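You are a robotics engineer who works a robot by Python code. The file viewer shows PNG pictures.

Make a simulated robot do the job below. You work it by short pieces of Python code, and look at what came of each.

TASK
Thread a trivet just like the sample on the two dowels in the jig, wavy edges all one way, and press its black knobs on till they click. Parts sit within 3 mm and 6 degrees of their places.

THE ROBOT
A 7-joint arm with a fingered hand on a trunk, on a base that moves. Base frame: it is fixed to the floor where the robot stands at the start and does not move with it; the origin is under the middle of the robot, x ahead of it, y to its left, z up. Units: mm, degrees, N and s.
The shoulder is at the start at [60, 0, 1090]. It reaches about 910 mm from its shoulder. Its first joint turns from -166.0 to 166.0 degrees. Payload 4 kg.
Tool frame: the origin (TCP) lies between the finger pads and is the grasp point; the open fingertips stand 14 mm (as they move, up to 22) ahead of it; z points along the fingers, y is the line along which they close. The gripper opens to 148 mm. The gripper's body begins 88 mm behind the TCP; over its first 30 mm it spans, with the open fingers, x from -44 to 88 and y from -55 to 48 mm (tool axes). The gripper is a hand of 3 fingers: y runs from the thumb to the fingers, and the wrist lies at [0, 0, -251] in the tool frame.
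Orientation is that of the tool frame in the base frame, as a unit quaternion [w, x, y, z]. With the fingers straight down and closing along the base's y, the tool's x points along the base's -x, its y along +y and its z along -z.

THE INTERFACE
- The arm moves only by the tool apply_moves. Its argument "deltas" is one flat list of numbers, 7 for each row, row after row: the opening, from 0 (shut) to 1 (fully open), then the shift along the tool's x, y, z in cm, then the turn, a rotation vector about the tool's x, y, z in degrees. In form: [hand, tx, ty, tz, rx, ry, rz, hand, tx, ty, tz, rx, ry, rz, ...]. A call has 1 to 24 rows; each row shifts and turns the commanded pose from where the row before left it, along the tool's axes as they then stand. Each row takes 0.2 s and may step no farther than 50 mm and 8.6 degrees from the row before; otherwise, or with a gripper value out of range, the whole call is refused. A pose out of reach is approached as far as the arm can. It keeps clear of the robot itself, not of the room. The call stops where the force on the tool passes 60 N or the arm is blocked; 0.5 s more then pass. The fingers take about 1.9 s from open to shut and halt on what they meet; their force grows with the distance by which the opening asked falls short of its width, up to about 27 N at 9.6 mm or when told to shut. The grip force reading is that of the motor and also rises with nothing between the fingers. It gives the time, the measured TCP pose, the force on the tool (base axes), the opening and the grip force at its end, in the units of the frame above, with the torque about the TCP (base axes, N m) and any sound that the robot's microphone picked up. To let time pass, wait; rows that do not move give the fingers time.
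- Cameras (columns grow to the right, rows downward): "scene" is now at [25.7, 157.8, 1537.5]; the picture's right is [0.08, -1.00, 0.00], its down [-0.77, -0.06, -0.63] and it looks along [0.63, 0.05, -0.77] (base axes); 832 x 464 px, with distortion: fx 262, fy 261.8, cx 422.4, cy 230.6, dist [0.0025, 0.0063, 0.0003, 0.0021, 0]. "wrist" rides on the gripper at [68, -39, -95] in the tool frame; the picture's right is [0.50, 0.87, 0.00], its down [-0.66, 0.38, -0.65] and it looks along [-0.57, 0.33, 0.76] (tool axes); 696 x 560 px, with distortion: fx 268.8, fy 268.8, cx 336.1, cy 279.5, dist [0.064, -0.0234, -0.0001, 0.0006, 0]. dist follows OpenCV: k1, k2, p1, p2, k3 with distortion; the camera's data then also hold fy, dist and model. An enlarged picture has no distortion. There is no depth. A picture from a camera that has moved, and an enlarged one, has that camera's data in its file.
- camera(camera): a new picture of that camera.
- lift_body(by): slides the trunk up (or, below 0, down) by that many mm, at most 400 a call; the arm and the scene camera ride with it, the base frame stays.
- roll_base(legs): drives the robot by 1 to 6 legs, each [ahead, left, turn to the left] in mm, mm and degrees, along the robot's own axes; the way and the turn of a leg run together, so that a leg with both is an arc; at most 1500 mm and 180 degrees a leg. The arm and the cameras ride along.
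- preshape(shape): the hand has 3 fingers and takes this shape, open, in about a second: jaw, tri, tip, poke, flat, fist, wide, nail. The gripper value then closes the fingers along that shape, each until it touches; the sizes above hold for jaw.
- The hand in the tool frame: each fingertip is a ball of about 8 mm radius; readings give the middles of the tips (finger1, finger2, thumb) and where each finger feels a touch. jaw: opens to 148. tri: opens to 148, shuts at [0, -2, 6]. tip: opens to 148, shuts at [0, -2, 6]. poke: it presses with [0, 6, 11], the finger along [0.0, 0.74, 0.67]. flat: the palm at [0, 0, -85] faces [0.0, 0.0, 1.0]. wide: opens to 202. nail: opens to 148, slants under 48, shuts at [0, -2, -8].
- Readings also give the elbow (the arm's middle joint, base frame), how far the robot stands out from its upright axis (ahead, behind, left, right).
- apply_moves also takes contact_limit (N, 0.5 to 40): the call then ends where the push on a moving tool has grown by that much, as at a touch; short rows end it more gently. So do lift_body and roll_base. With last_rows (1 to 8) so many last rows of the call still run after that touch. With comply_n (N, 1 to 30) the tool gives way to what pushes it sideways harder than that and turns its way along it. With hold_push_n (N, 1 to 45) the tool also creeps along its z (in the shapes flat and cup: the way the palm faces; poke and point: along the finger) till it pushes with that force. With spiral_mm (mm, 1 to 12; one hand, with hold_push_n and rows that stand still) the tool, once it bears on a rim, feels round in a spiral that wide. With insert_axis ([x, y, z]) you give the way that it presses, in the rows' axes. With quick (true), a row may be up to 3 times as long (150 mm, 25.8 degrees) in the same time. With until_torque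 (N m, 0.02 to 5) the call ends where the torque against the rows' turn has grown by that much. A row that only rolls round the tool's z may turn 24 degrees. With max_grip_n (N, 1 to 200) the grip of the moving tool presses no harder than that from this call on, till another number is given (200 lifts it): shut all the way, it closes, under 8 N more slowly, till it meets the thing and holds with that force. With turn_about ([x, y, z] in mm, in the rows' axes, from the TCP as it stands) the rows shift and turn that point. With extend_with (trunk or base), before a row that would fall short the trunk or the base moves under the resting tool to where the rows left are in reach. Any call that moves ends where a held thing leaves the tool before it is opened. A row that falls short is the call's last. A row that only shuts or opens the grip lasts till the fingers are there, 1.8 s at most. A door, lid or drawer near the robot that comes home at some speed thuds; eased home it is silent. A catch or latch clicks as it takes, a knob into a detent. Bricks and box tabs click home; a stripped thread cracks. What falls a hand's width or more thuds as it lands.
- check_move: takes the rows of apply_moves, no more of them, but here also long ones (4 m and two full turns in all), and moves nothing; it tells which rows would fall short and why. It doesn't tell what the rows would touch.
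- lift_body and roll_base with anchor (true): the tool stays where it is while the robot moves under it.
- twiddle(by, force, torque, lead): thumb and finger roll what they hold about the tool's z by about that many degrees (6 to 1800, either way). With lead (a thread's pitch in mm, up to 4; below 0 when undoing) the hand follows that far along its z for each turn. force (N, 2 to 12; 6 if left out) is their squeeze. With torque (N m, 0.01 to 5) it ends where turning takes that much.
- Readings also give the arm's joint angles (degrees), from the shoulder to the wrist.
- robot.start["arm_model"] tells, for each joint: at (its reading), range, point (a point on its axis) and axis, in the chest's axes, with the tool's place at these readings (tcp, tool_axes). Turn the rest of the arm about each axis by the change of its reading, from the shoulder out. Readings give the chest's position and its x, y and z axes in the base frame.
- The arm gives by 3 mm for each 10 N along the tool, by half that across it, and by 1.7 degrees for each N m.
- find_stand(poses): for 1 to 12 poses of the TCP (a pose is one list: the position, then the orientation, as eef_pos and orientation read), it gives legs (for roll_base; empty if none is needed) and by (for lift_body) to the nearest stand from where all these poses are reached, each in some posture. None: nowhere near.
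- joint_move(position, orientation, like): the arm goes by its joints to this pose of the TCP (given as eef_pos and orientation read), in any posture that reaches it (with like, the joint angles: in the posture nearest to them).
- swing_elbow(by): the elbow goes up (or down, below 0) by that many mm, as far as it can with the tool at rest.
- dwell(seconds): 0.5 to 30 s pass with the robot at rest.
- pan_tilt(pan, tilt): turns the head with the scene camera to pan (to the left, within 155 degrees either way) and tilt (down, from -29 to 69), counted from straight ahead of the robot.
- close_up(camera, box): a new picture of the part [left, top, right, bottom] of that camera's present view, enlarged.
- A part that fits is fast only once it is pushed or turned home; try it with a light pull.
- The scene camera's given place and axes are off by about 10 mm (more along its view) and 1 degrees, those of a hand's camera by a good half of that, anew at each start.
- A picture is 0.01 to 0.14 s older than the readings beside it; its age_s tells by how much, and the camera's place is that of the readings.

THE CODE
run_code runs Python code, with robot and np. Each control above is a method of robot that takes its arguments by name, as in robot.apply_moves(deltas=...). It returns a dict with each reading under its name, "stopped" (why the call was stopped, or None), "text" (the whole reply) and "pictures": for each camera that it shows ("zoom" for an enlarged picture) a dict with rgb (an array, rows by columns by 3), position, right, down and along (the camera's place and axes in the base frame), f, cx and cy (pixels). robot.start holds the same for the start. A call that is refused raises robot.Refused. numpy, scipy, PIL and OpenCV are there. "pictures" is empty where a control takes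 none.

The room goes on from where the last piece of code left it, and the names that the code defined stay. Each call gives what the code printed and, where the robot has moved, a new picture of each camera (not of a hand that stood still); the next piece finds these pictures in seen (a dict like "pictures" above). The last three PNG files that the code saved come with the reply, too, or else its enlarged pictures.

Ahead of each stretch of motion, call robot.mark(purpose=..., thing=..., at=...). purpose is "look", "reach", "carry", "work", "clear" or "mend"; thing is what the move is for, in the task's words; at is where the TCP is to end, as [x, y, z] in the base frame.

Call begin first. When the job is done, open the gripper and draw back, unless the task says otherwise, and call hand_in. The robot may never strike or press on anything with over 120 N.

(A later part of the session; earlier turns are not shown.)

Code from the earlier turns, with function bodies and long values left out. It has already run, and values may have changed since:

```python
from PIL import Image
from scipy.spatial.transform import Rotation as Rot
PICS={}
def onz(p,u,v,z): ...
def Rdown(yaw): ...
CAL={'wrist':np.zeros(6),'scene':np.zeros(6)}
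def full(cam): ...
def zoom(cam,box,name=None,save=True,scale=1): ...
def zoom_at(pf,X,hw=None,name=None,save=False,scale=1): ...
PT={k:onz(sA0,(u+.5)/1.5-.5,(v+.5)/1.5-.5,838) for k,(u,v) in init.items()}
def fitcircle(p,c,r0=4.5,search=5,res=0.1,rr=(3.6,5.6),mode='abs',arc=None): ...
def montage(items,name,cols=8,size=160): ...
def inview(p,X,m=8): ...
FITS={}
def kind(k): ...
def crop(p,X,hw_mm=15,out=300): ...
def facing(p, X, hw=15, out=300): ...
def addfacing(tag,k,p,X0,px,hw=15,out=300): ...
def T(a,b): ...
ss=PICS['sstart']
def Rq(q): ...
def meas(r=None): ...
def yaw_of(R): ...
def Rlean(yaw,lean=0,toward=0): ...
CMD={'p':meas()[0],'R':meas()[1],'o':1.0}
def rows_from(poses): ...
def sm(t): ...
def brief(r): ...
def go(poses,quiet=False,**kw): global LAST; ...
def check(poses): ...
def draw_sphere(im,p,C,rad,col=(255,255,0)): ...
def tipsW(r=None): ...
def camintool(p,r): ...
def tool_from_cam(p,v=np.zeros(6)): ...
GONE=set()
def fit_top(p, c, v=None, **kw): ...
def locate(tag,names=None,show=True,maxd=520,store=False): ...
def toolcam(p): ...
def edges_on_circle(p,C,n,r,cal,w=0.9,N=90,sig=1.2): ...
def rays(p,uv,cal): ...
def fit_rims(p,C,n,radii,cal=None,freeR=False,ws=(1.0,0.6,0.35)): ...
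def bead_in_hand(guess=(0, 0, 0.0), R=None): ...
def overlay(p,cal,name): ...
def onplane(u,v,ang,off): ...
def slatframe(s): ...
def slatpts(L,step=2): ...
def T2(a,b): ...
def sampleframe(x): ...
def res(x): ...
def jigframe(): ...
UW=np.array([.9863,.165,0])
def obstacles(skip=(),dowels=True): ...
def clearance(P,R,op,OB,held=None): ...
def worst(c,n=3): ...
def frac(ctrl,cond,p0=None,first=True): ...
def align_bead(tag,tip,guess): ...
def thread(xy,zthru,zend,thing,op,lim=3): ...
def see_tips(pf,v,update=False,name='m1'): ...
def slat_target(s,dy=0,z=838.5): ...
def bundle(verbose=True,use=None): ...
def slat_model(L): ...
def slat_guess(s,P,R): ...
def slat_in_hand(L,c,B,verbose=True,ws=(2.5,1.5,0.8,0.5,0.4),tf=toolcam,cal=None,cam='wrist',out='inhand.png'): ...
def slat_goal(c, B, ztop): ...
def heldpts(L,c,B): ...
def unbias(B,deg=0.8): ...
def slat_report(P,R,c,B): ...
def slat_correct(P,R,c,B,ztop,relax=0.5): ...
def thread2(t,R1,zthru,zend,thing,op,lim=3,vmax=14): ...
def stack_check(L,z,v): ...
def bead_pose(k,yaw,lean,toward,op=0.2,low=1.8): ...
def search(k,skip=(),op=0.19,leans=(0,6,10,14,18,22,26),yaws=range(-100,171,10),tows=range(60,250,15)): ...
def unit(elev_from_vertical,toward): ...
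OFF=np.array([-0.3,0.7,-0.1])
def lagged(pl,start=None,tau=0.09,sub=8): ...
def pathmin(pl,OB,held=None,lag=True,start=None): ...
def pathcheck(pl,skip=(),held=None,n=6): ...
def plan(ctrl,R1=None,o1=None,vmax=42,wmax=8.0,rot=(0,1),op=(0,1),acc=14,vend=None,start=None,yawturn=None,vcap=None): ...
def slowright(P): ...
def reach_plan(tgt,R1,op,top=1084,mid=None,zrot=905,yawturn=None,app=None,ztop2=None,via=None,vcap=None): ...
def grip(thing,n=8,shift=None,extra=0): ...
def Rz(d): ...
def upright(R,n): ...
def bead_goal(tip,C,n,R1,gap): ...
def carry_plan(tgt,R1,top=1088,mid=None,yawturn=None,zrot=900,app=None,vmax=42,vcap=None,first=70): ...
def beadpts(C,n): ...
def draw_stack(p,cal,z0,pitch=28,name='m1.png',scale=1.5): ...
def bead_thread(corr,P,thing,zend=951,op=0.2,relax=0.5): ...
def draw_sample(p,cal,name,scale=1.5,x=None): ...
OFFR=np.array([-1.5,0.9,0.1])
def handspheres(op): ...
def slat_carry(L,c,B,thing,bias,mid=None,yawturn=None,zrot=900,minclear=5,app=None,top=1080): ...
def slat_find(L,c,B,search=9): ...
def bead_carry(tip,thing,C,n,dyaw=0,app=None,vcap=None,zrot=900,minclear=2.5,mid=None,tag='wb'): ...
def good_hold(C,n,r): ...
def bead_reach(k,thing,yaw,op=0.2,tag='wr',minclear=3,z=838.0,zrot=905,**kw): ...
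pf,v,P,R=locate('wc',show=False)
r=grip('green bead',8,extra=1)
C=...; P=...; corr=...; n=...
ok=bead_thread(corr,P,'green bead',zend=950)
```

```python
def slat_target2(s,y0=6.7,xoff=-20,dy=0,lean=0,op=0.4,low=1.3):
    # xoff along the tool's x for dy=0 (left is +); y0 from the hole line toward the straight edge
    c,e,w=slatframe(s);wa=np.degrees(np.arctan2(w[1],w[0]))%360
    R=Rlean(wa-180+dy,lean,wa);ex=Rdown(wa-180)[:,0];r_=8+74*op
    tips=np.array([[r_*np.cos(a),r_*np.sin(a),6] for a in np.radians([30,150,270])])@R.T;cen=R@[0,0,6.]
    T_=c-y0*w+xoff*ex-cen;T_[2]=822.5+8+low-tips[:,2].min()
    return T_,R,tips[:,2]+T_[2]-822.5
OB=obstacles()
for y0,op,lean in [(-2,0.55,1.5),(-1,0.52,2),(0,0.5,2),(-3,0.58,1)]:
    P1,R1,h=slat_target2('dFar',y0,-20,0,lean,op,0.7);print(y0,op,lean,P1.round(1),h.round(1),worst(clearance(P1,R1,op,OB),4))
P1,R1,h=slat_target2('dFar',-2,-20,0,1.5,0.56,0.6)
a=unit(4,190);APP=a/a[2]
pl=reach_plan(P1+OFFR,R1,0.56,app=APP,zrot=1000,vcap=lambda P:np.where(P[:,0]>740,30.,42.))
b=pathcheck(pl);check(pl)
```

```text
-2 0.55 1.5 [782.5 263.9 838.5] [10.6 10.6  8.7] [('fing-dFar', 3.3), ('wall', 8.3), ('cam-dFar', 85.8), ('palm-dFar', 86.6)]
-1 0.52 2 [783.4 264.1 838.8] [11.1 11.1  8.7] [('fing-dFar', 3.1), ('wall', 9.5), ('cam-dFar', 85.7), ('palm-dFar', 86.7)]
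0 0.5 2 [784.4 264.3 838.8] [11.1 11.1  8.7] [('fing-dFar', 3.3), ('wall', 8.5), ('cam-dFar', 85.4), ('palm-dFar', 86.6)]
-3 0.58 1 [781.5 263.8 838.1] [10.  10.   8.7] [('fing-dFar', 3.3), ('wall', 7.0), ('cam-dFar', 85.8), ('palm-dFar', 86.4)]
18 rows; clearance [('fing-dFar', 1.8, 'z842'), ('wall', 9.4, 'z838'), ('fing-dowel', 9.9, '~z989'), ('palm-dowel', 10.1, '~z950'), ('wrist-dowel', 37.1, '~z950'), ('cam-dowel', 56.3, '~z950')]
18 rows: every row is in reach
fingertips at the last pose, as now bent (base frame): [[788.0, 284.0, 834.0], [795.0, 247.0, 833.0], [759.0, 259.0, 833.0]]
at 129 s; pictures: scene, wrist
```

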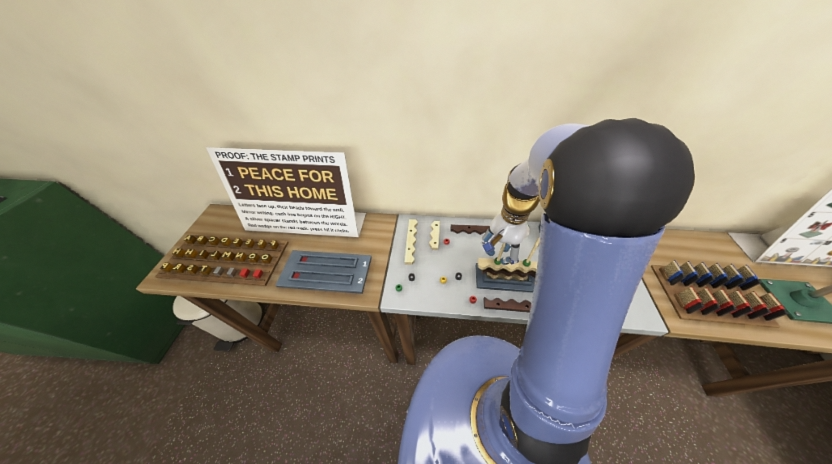

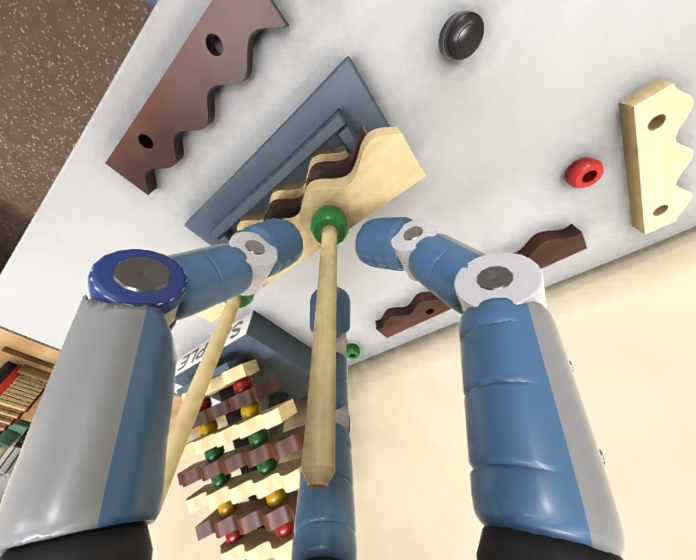

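```python
P1,R1,h=slat_target2('dFar',-2,-20,0,1.5,0.6,0.6)
pl=reach_plan(P1+[-0.9,1.2,-0.2],R1,0.6,app=APP,zrot=1000,vcap=lambda P:np.where(P[:,0]>740,30.,42.))
robot.mark(purpose='reach',thing='long dark slat',at=list(P1))
r=go(pl)
pf,v,P,R=locate('wd',show=False)
print('tcp - wanted',(P-P1).round(2),'tips over table',[round((P+R@np.array(t_))[2]-822.5,1) for t_ in r['fingertips']],r['stands out'])
c0,B0=slat_guess('dFar',P,R);print(c0.round(2),B0[:,0].round(4),np.degrees(B0[:,2]*[1,1,0]).round(2))
c1,B1=slat_in_hand(210,c0,B0)
```

```text
t 132.9 stop: None pos [781.9 263.8 837.5] yaw 10.8 err [ 0.3 -1.3 -0.8] [-0.29 -0.16 -0.19] F [0.1, -0.2, -0.3] gap 87.4 gf 0.1
   tips [[44.3, 25.8, 5.0], [-44.8, 26.2, 7.0], [-0.2, -52.1, 5.7]] j [-10.2, 53.0, -19.5, 79.3, 20.2, 49.5, -15.0] elbow [504.8, 270.2, 1265.5] chest z 1090.6
   > joints allow a turn about the tool's z of: [210.0, -200.0]
wd n 3 res {'g4': 0.02, 'dFara': 0.02, 'dFarb': 0.04} v [ 1.06 -0.46  0.    0.02  0.01  0.01]
   vision tcp [782.49 262.79 837.77] yaw 10.98 tilt [1.51 0.17] cmd-vis [-0.93  2.35  0.5 ] read-vis [-0.59  1.01 -0.27]
tcp - wanted [ 0.03 -1.15 -0.7 ] tips over table [np.float64(10.9), np.float64(9.1), np.float64(8.2)] [669.0, 339.0, 334.0, 286.0]
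[21.14  2.3   1.36] [ 1.0e+00 -2.0e-04 -2.1e-03] [-0.12  1.52 -0.  ]
slat c [21.12  2.19  1.32] along [ 1.0e+00 -3.0e-04 -3.2e-03] up [-0.18  1.66 -0.  ] med 0.081 n [68, 70, 124, 110, 20]
at 133 s; pictures: scene, wrist, inhand.png
```

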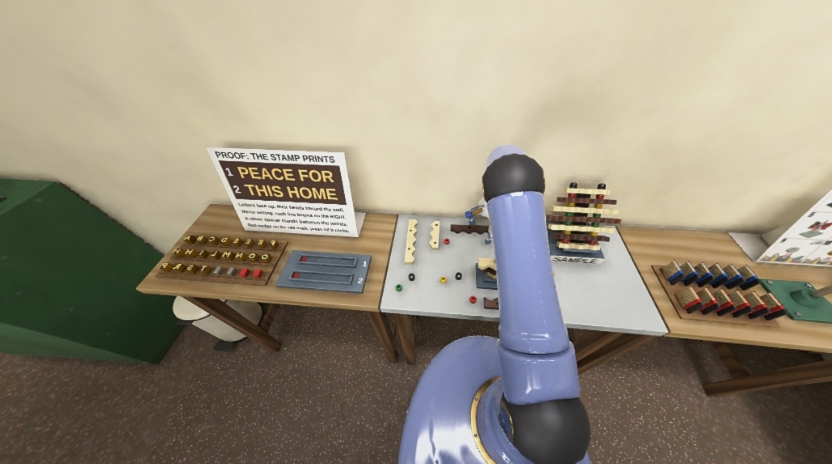

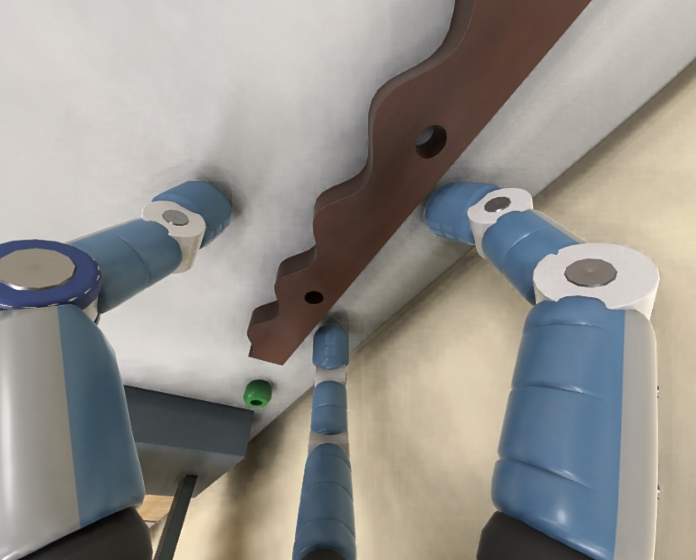

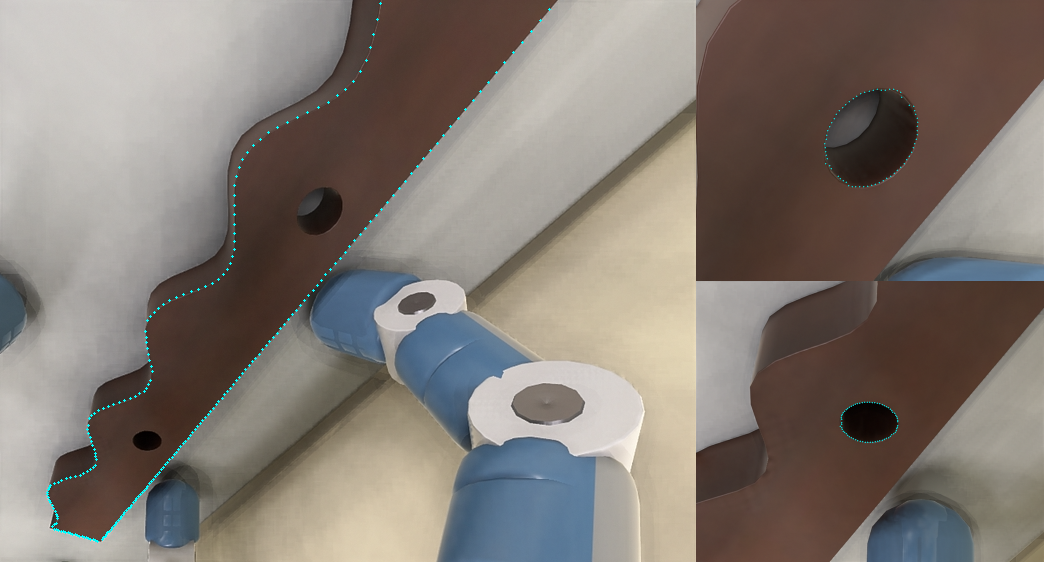

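```python
r=grip('long dark slat',12,extra=2);GONE.update(['dFara','dFarb'])
c1,B1=slat_find(210,np.array([20,-6,1.]),B1)
```

```text
t 136.0 stop: None pos [781.9 263.9 838. ] yaw 10.8 err [ 0.3 -1.2 -0.3] [-0.29 -0.16 -0.19] F [0.8, -0.2, 0.7] gap 28.2 gf 0.1
   tips [[14.8, 9.8, 6.8], [-20.0, 12.1, 6.1], [0.2, -26.3, 6.1]] j [-10.2, 53.0, -19.5, 79.3, 20.2, 49.5, -15.0] elbow [502.4, 268.9, 1263.6] chest z 1090.6
   > mean force: [0.21, -0.02, 0.14]
   > touch: [[13.9, 3.2, 6.7], -, [3.2, -20.3, 5.4]]
   > joints allow a turn about the tool's z of: [210.0, -200.0]
holes [59.5 -7.4  0.8] [-20.2  -8.3   1.1] 79.7
slat c [19.51 -7.76  1.32] along [ 0.9999  0.0118 -0.0036] up [-0.23  2.24 -0.  ] med 0.080 n [68, 70, 113, 96, 20]
at 136 s; pictures: scene, wrist, inhand.png
```

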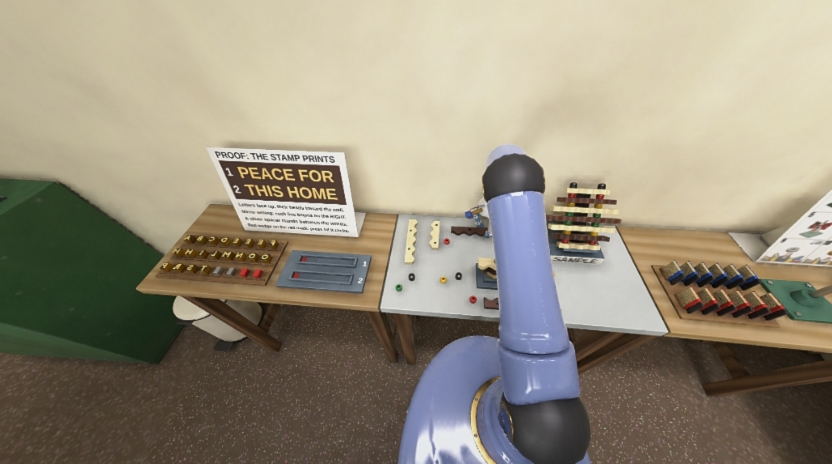

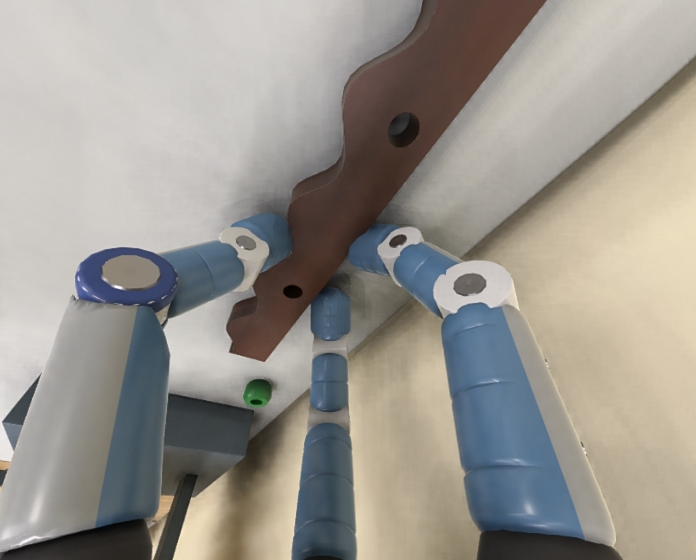

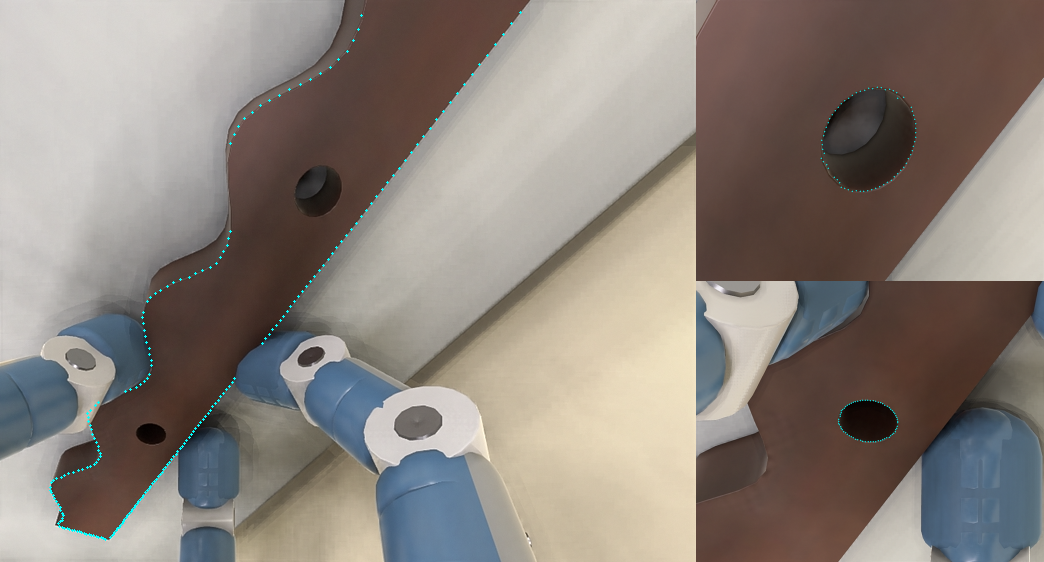

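```python
r=go([(CMD['p'],CMD['R'],0.0)]*3)
c1,B1=slat_find(210,c1,B1,5)
```

```text
t 137.1 stop: None pos [781.8 263.8 837.9] yaw 10.9 err [ 0.2 -1.3 -0.4] [-0.29 -0.16 -0.12] F [0.5, -0.4, 1.0] gap 23.6 gf 11.9
   tips [[0.9, 7.6, 4.0], [-11.2, 7.1, 1.6], [0.3, -25.0, 6.6]] j [-10.2, 53.0, -19.4, 79.3, 20.2, 49.5, -15.1] elbow [502.4, 268.9, 1263.6] chest z 1090.6
   > mean force: [0.17, -0.02, 0.66]
   > touch: [[-0.1, 4.1, 3.5], -, [-0.4, -19.8, 6.2]]
   > joints allow a turn about the tool's z of: [210.0, -200.0]
holes [58.2 -4.6  1.3] [-23.5 -11.8   1.3] 82.1
slat c [18.93 -9.12 -1.62] along [ 0.9965  0.0838 -0.0058] up [-0.12 -2.54 -0.  ] med 0.114 n [49, 71, 34, 25, 17]
at 137 s; pictures: scene, wrist, inhand.png
```

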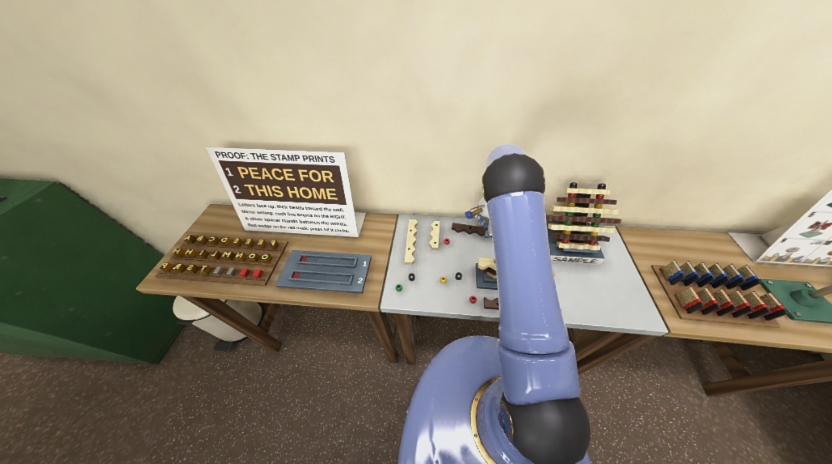

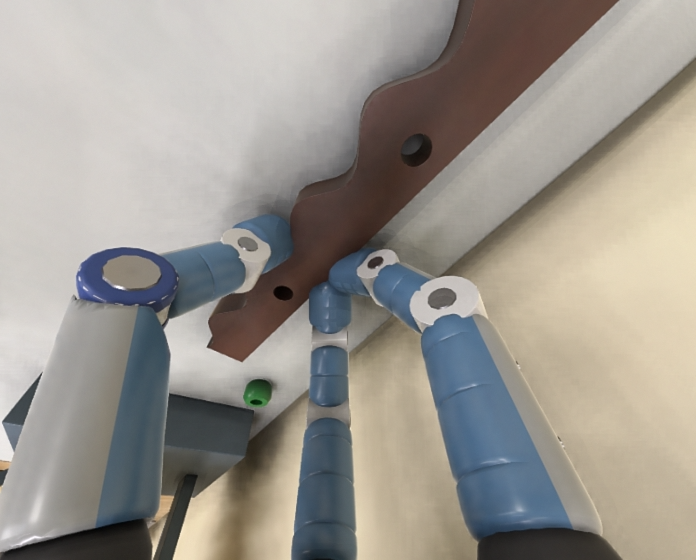

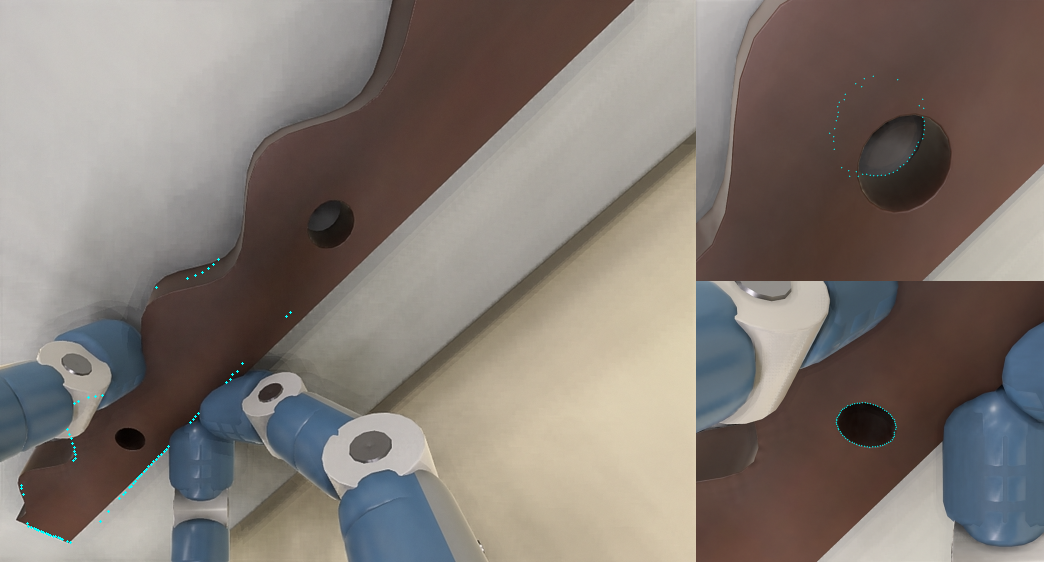

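```python
robot.mark(purpose='mend',thing='long dark slat',at=list(CMD['p']+[-5,19,0]))
r=go([(CMD['p'],CMD['R'],0.5)])
Bg=Rot.from_rotvec([0,0,0.13]).as_matrix()@B0
c1,B1=slat_find(210,np.array([18,-6,1.3]),Bg,9)
pf,v,P,R=locate('we',names=['g4'],show=False)
```

```text
t 138.9 stop: None pos [781.9 263.9 837.9] yaw 10.8 err [ 0.3 -1.2 -0.4] [-0.29 -0.16 -0.19] F [-0.6, -0.4, -0.6] gap 74.1 gf 0.0
   tips [[38.7, 23.8, 5.4], [-39.0, 22.2, 5.9], [-0.1, -44.8, 6.5]] j [-10.2, 53.0, -19.4, 79.3, 20.2, 49.4, -15.0] elbow [502.4, 268.9, 1263.6] chest z 1090.6
   > mean force: [0.06, -0.07, 0.02]
   > joints allow a turn about the tool's z of: [210.0, -200.0]
holes [57.8 -1.5  1.2] [-21.6 -12.3   1.4] 80.1
slat c [18.1  -6.91  1.35] along [9.906e-01 1.371e-01 2.000e-04] up [-0.26  1.94 -0.  ] med 0.071 n [68, 70, 130, 112, 20]
we n 1 res {'g4': 0.01} v [ 0.96 -0.35  0.37  0.02  0.03 -0.01]
   vision tcp [782.64 262.53 837.9 ] yaw 11.01 tilt [1.56 0.18] cmd-vis [-1.08  2.61  0.37] read-vis [-0.74  1.37 -0.  ]
at 139 s; pictures: scene, wrist, inhand.png
```

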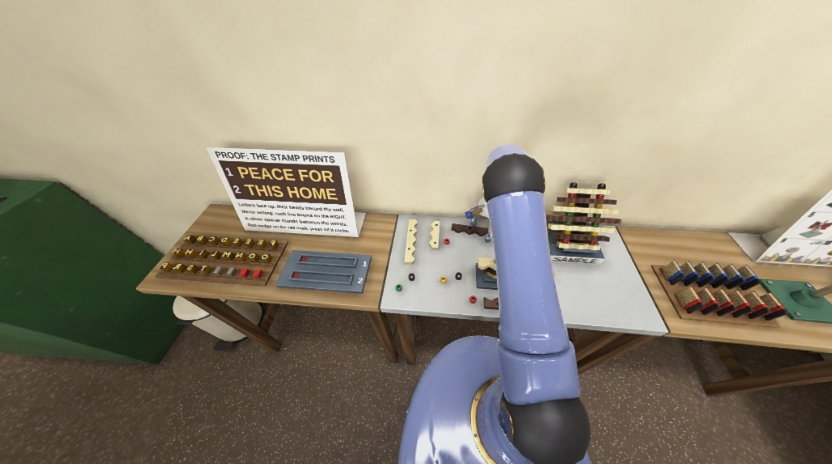

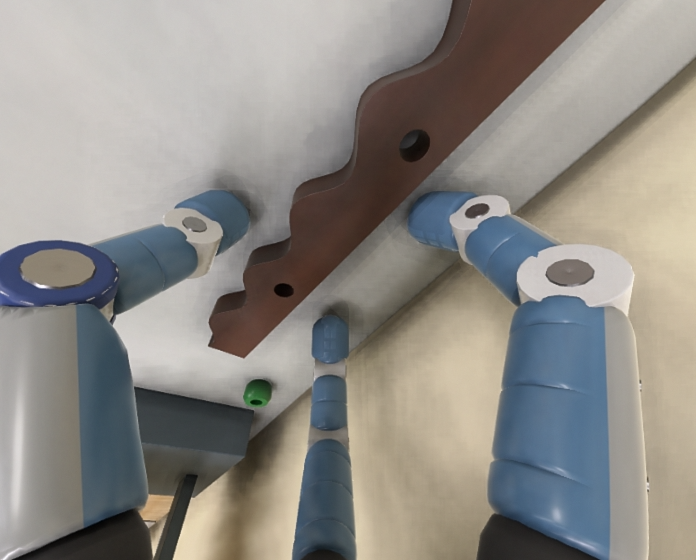

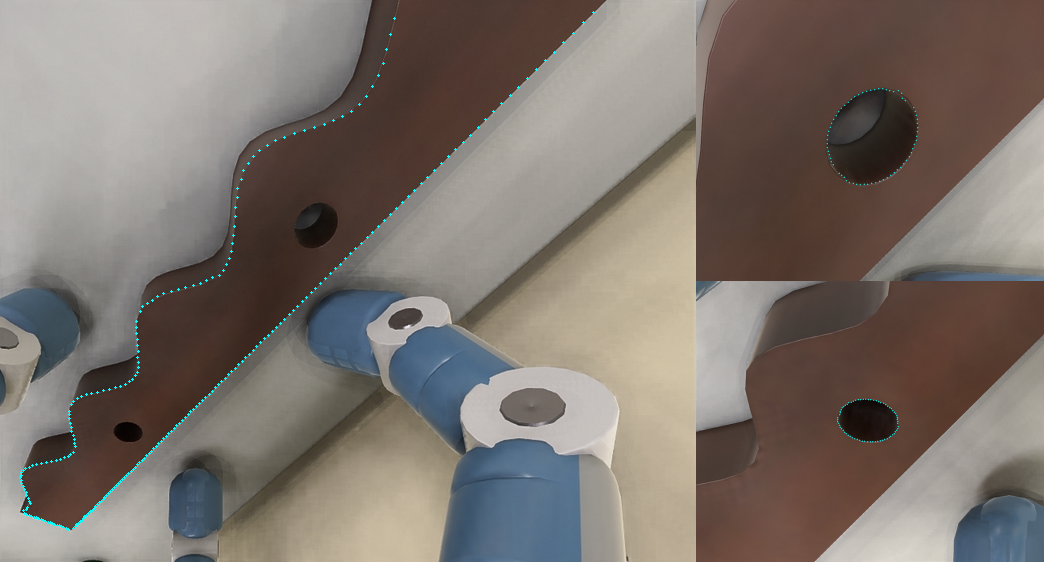

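```python
cw=P+R@c1;Bw=R@B1;e=Bw[:,0]*[1,1,0];e/=np.linalg.norm(e)
PT['dFara']=np.r_[(cw+40*e)[:2],836.45];PT['dFarb']=np.r_[(cw-40*e)[:2],836.45];GONE-= {'dFara','dFarb'}
for k in [k for k in FITS if k[1] in('dFara','dFarb')]:pass
P1,R1,h=slat_target2('dFar',3.3,0,0,1.0,0.42,0.4);print(P1,h,worst(clearance(P1,R1,0.42,obstacles()),3))
t=P1+[-1.0,2.0,0.2]
pl=plan([(CMD['p']+t)/2+[0,0,2],t],R1,0.44,vmax=8,acc=4,op=(0.5,1));pathcheck(pl)
r=go(pl)
c0,B0=slat_guess('dFar',P1,R1);c1,B1=slat_find(210,c0,B0,5)
```

```text
[775.62644544 279.14856776 837.58112621] [9.42306007 9.42306007 8.4       ] [('fing-dFar', 3.6), ('wall', 9.8), ('cam-dFar', 83.6)]
4 rows; clearance [('fing-dFar', 3.8, 'z837'), ('wall', 8.8, '~z838'), ('cam-dFar', 84.0, 'z837'), ('palm-dFar', 86.0, 'z837'), ('wrist-dFar', 113.4, 'z837'), ('wrist-dowel', 130.1, '~z837')]
t 140.2 stop: None pos [774.7 279.6 836.2] yaw 3.1 err [ 0.1 -1.5 -1.6] [ 0.06 -0.21 -0.05] F [1.1, -0.3, 0.1] gap 64.0 gf 0.0
   tips [[34.9, 20.3, 6.1], [-34.0, 19.9, 6.3], [0.0, -40.7, 5.9]] j [-13.0, 53.0, -21.0, 79.9, 21.9, 49.8, -6.6] elbow [497.5, 284.3, 1263.3] chest z 1090.6
   > joints allow a turn about the tool's z of: [200.0, -210.0]
holes [39.9 -3.2  1.1] [-40.3  -3.2   1.1] 80.2
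slat c [-0.33 -3.23  1.21] along [1.    0.002 0.003] up [ 0.17  1.08 -0.  ] med 0.085 n [69, 72, 135, 118, 20]
at 140 s; pictures: scene, wrist, inhand.png
```

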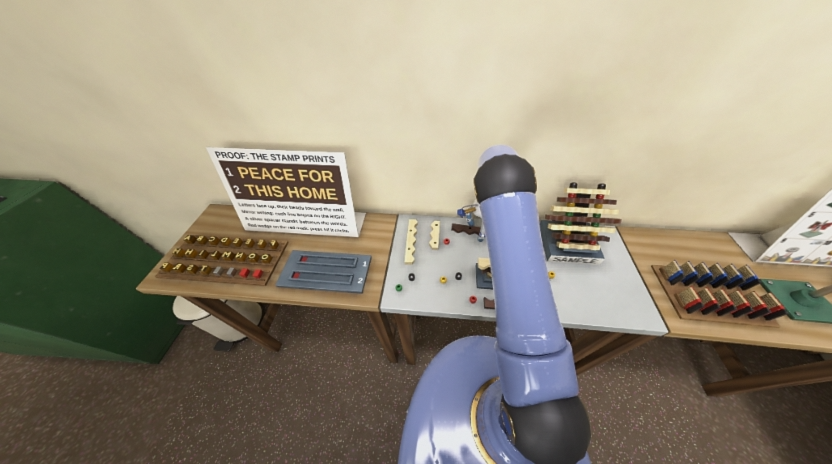

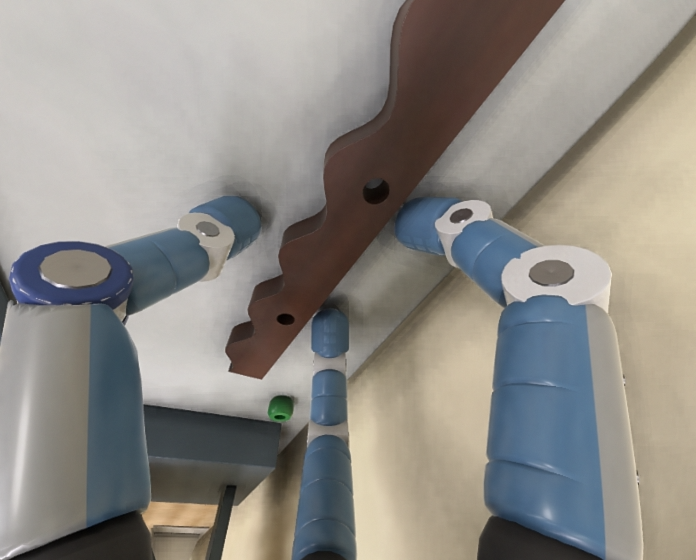

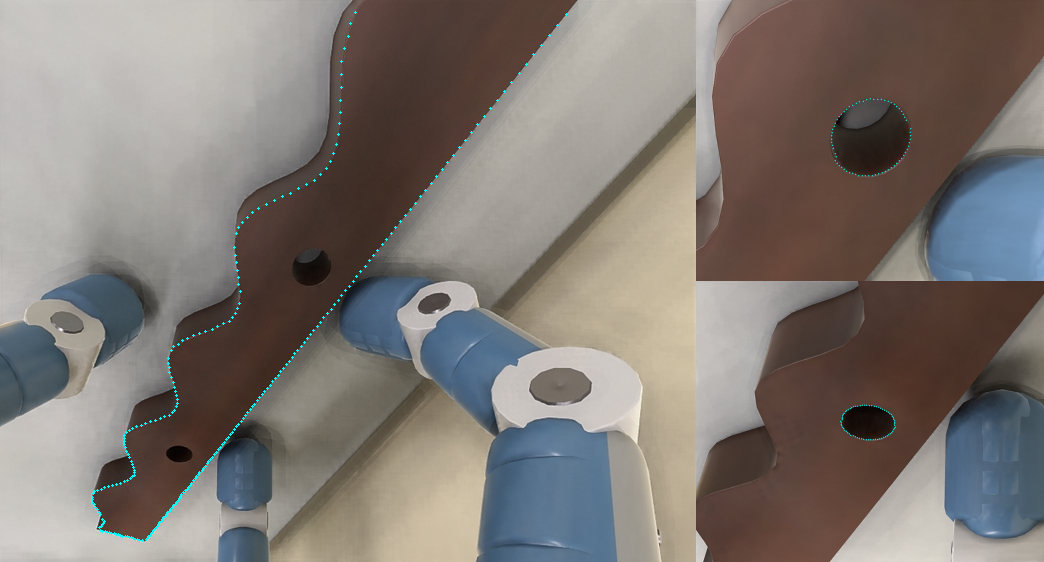

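```python
r=grip('long dark slat',12,extra=3);GONE.update(['dFara','dFarb'])
c1,B1=slat_find(210,c1+[0,-1,-0.7],B1,6)
```

```text
t 142.1 stop: None pos [774.8 279.7 836.1] yaw 3.1 err [ 0.2 -1.4 -1.7] [ 0.06 -0.21 -0.05] F [0.1, -0.4, -0.1] gap 33.7 gf 11.7
   tips [[11.8, 11.3, 3.2], [-11.8, 11.6, 2.8], [-0.1, -27.2, 6.3]] j [-13.0, 53.0, -21.0, 79.9, 21.9, 49.8, -6.6] elbow [497.5, 284.3, 1263.3] chest z 1090.6
   > mean force: [-0.02, 0.22, 0.16]
   > touch: [[11.1, 6.4, 4.5], [-12.9, 7.0, 5.1], [-2.3, -21.9, 5.8]]
   > joints allow a turn about the tool's z of: [200.0, -210.0]
holes [33.5 -5.6  0.6] [-47.4  -2.5   0.4] 81.0
slat c [-6.12 -4.56 -0.61] along [ 9.993e-01 -3.820e-02  9.000e-04] up [-0.07 -3.19 -0.  ] med 0.084 n [69, 71, 116, 100, 20]
at 142 s; pictures: scene, wrist, inhand.png
```

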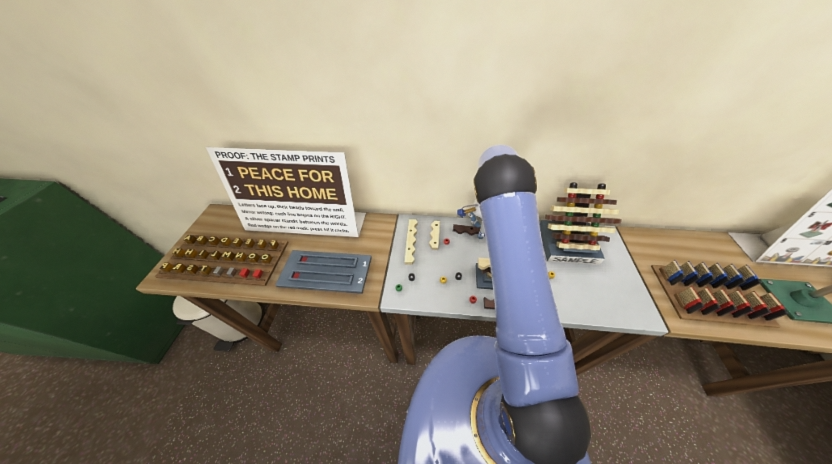

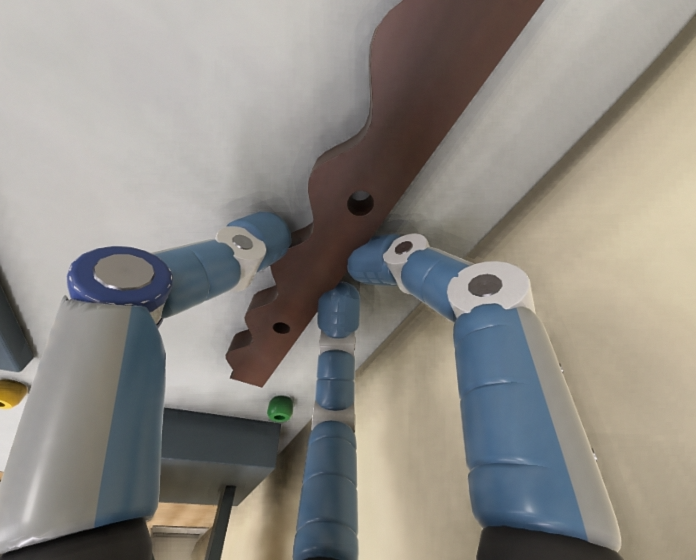

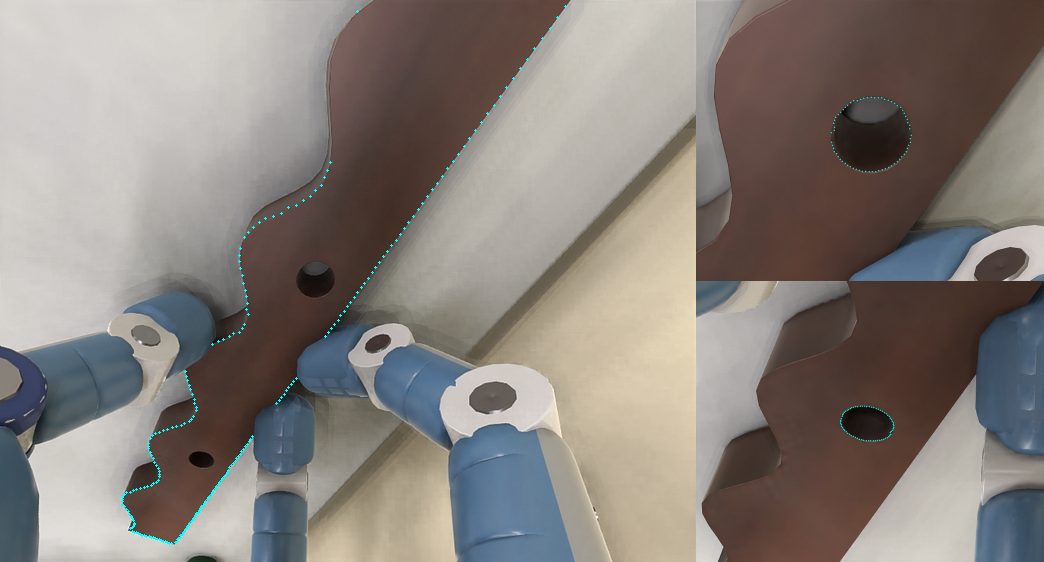

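```python
cA=c1.copy()
r=go([(CMD['p'],CMD['R'],0.0)]*2)
c1,B1=slat_find(210,c1,B1,5)
if np.linalg.norm(c1-cA)<0.8:
    a=unit(6,190);APP=a/a[2]
    r=slat_carry(210,c1,B1,'long dark slat',0.3,zrot=950,app=APP)
    if r:
        pf,v,P,R=locate('wf',show=False)
        c1,B1=slat_find(210,c1,B1);Bu=unbias(B1,0.3);slat_report(P,R,c1,Bu)
```

```text
t 142.8 stop: None pos [774.8 279.7 836.4] yaw 3.1 err [ 0.2 -1.4 -1.4] [ 0.06 -0.21 -0.05] F [-0.5, -0.3, 0.8] gap 33.3 gf 11.5
   tips [[12.3, 10.8, 2.0], [-13.2, 11.5, 3.6], [0.4, -27.2, 5.5]] j [-13.0, 53.0, -21.0, 79.9, 21.9, 49.9, -6.6] elbow [497.5, 284.3, 1263.3] chest z 1090.7
   > mean force: [0.08, -0.08, 0.37]
   > touch: [[12.6, 5.6, 5.5], [-12.7, 5.7, 5.2], [-2.2, -24.0, 6.1]]
   > joints allow a turn about the tool's z of: [200.0, -210.0]
holes [34.  -7.3 -0.5] [-45.7  -4.3  -0.6] 79.8
slat c [-6.22 -5.76 -0.2 ] along [ 9.993e-01 -3.820e-02  5.000e-04] up [-0.07 -2.59 -0.  ] med 0.073 n [68, 70, 114, 97, 20]
at 143 s; pictures: scene, wrist, inhand.png
```

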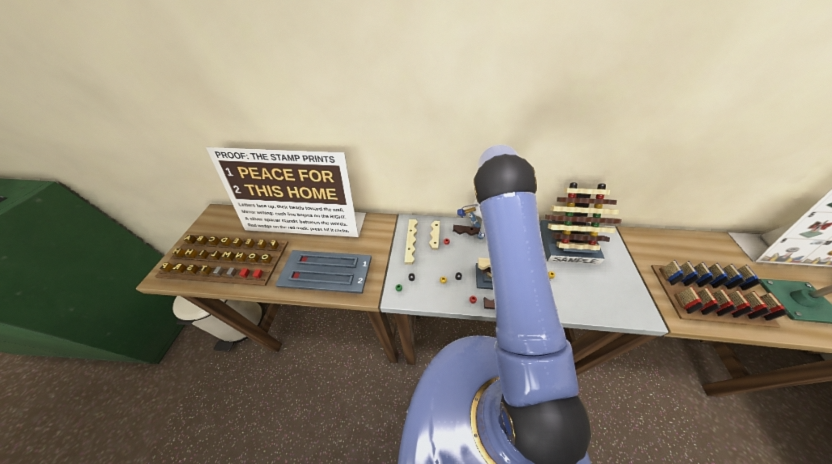

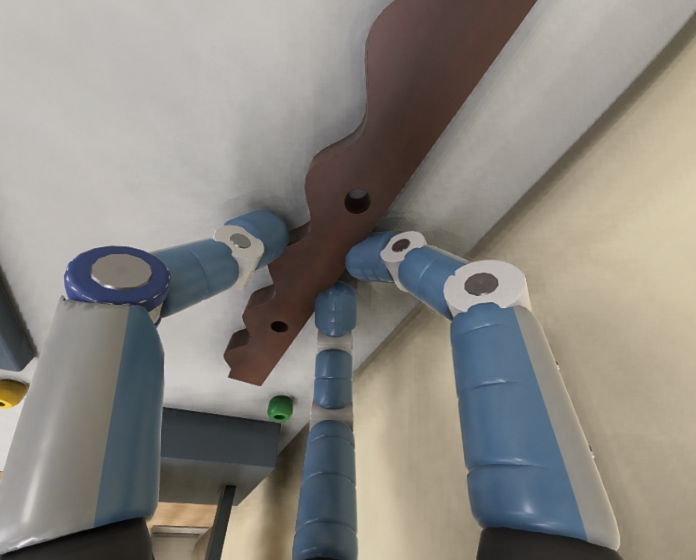

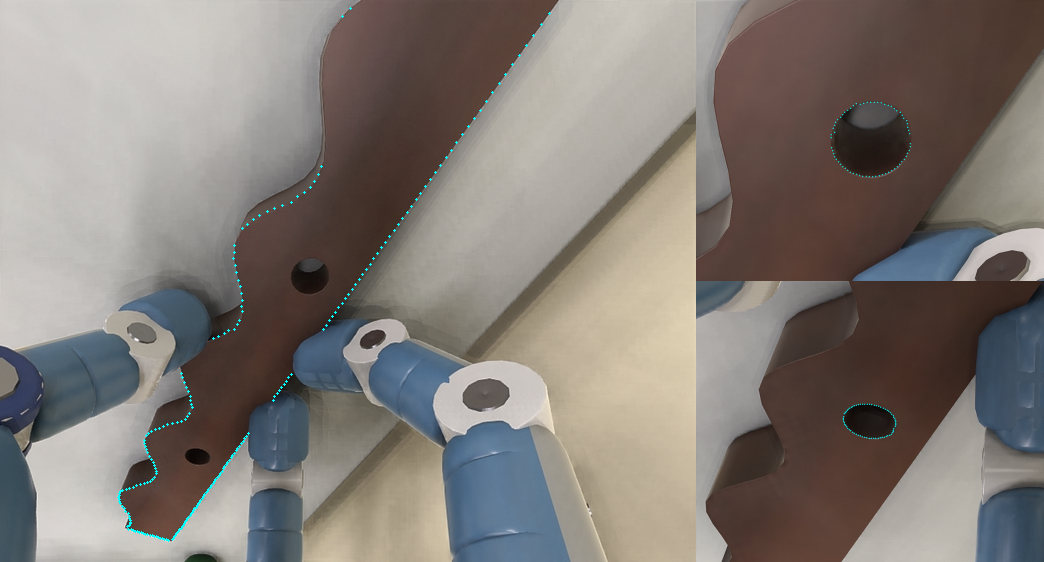

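```python
a=unit(6,190);APP=a/a[2]
r=slat_carry(210,c1+[0,-1,1],B1,'long dark slat',0.3,zrot=950,app=APP)
if r:
    pf,v,P,R=locate('wf',show=False)
    c1,B1=slat_find(210,c1,B1);Bu=unbias(B1,0.3);slat_report(P,R,c1,Bu)
```

```text
16 rows; clearance [('held-dowel', 7.2, 'z1047'), ('wall', 10.4, '~z838'), ('fing-dowel', 17.5, 'z1047'), ('held-r4', 42.1, 'z852'), ('held-sample', 69.8, '~z958'), ('cam-r4', 89.8, '~z838')]
t 145.1 stop: stopped in row 10: the held thing left the tool; the commanded pose is now the measured one pos [ 740.7  268.9 1052. ] yaw 4.6 err [128.1  73.7   5. ] [-0.05 -2.65 -2.58] F [-0.5, -0.4, 0.0] gap 13.6 gf 0.0
   tips [[10.8, 5.5, 5.9], [-12.8, 7.0, 6.0], [0.0, -16.0, 6.0]] j [-16.5, 32.8, -26.5, 76.3, 14.2, 74.6, -4.2] elbow [418.7, 258.0, 1355.8] chest z 1090.3
   > joints allow a turn about the tool's z of: [200.0, -180.0]
   > heard: thud
   > stopped in row 10: the held thing left the tool; the commanded pose is now the measured one
wf n 3 res {'g4': 1.72, 'y2': 0.09, 'dFRa': 3.96} v [ 0.14 -0.33  0.08  0.    0.   -0.09]
   vision tcp [ 738.81  268.46 1050.66] yaw 4.76 tilt [-0.4  -0.08] cmd-vis [1.89 0.44 1.34] read-vis [1.89 0.44 1.34]
holes [29.6  0.5 -0.5] [-54.1  -1.6  -0.3] 83.8
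slat c [-11.79  -1.07  -1.05] along [0.9997 0.024  0.0024] up [ 0.22 -3.49 -0.  ] med 0.222 n [42, 33, 46, 51, 18]
   tipL tip - hole bottom [-136.07  -69.97  -11.76]
   tipR tip - hole bottom [-127.73  -69.03  -12.09]
   slat tilt (x,y) [-3.39 -0.01]
at 145 s; pictures: scene, wrist, inhand.png
```

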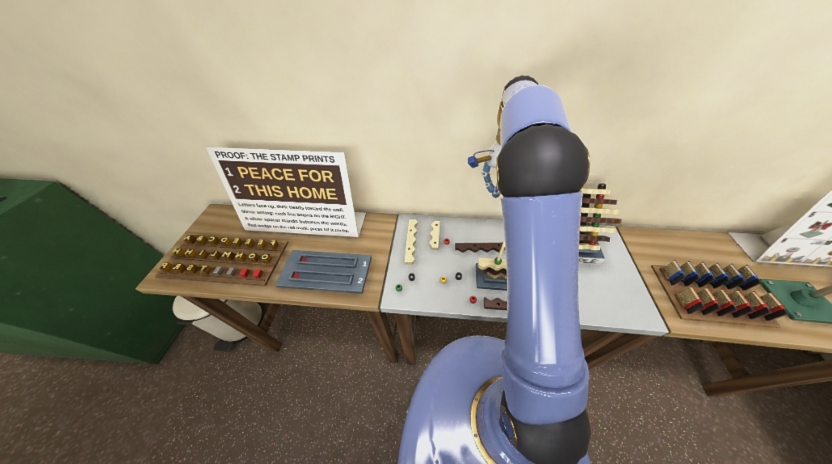

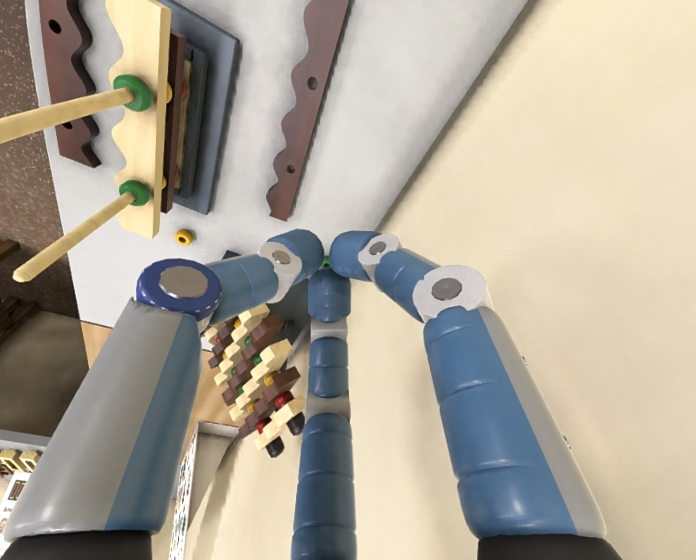

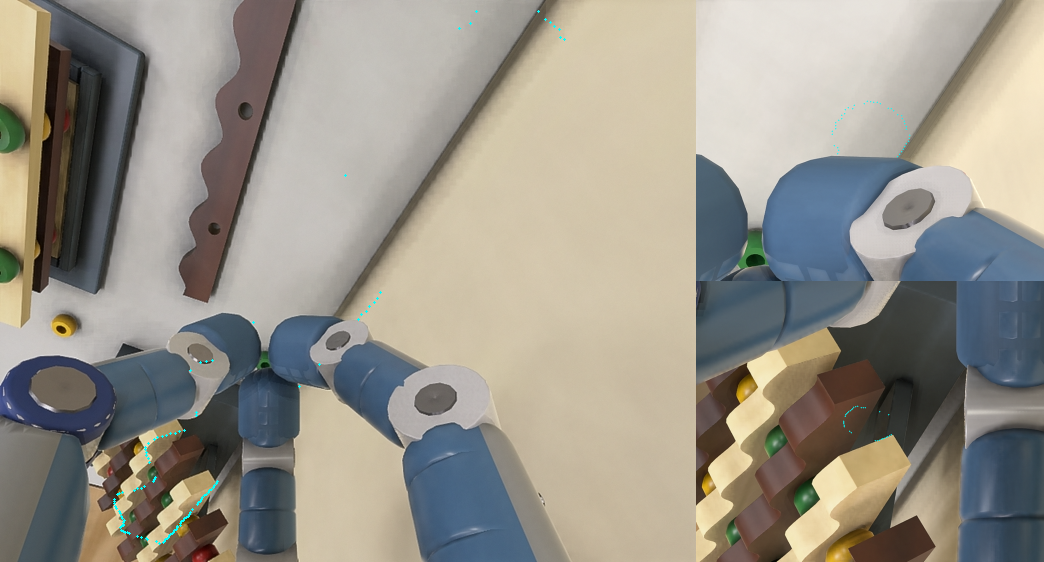

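```python
pf=full('wrist');ps=full('scene')
for k,uv in(('dFara',(313,84)),('dFarb',(291,169))):
    g=onz(pf,*uv,836.45);p=zoom_at(pf,g);f=fitcircle(p,g,search=3,rr=(4.4,4.8));print(k,f['P'],f['r'],f['n']);PT[k]=f['P']
print(np.linalg.norm(PT['dFara']-PT['dFarb']))
it=[]
for k in ['r1','r4','g1','y1','lLefta','lLeftb','lShorta','lShortb','dFRa','dFara']:
    p=zoom_at(ps,PT[k]);f=fitcircle(p,PT[k],search=4,rr=(4.4,4.8));it.append((k,f['vis']));print('scene',k,(f['P']-PT[k]).round(1)[:2],round(f['r'],2),f['n'])
for k in ['y2','g4','dFRa','dFRb','tipR']:
    p=zoom_at(pf,PT[k]);f=fitcircle(p,PT[k],search=3,rr=(4.4,4.8) if k!='tipR' else (2,2.4));it.append((k,f['vis']));print('wrist',k,(f['P']-PT[k]).round(1)[:2],round(f['r'],2),f['n'])
montage(it,'m1',8,150)
zoom('scene',[385,205,525,320],'g',scale=1.4);
```

```text
dFara [697.52091483 292.89580922 836.45      ] 4.863406446289199 70
dFarb [717.09518567 215.15311996 836.45      ] 4.775121069647669 72
80.16905769565363
scene r1 [ 0.3 -0.3] 4.58 72
scene r4 [ 0.1 -0.2] 4.56 72
scene g1 [ 0.1 -0.3] 4.56 71
scene y1 [ 0.2 -0.3] 4.58 72
scene lLefta [ 0.2 -0.2] 4.62 72
scene lLeftb [ 0.2 -0.2] 4.62 72
scene lShorta [ 0.1 -0.3] 4.76 72
scene lShortb [ 0.1 -0.3] 4.73 72
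scene dFRa [ 0.2 -0.2] 4.63 71
scene dFara [1.4 1. ] 4.56 72
wrist y2 [-1.9 -1.6] 4.62 72
wrist g4 [-1.5 -1.7] 4.57 59
wrist dFRa [-1.9 -1.2] 4.69 72
wrist dFRb [-1.7 -1.6] 4.43 68
wrist tipR [-1.8 -1.9] 2.55 66
at 145 s; pictures: m1.png, g.png
```

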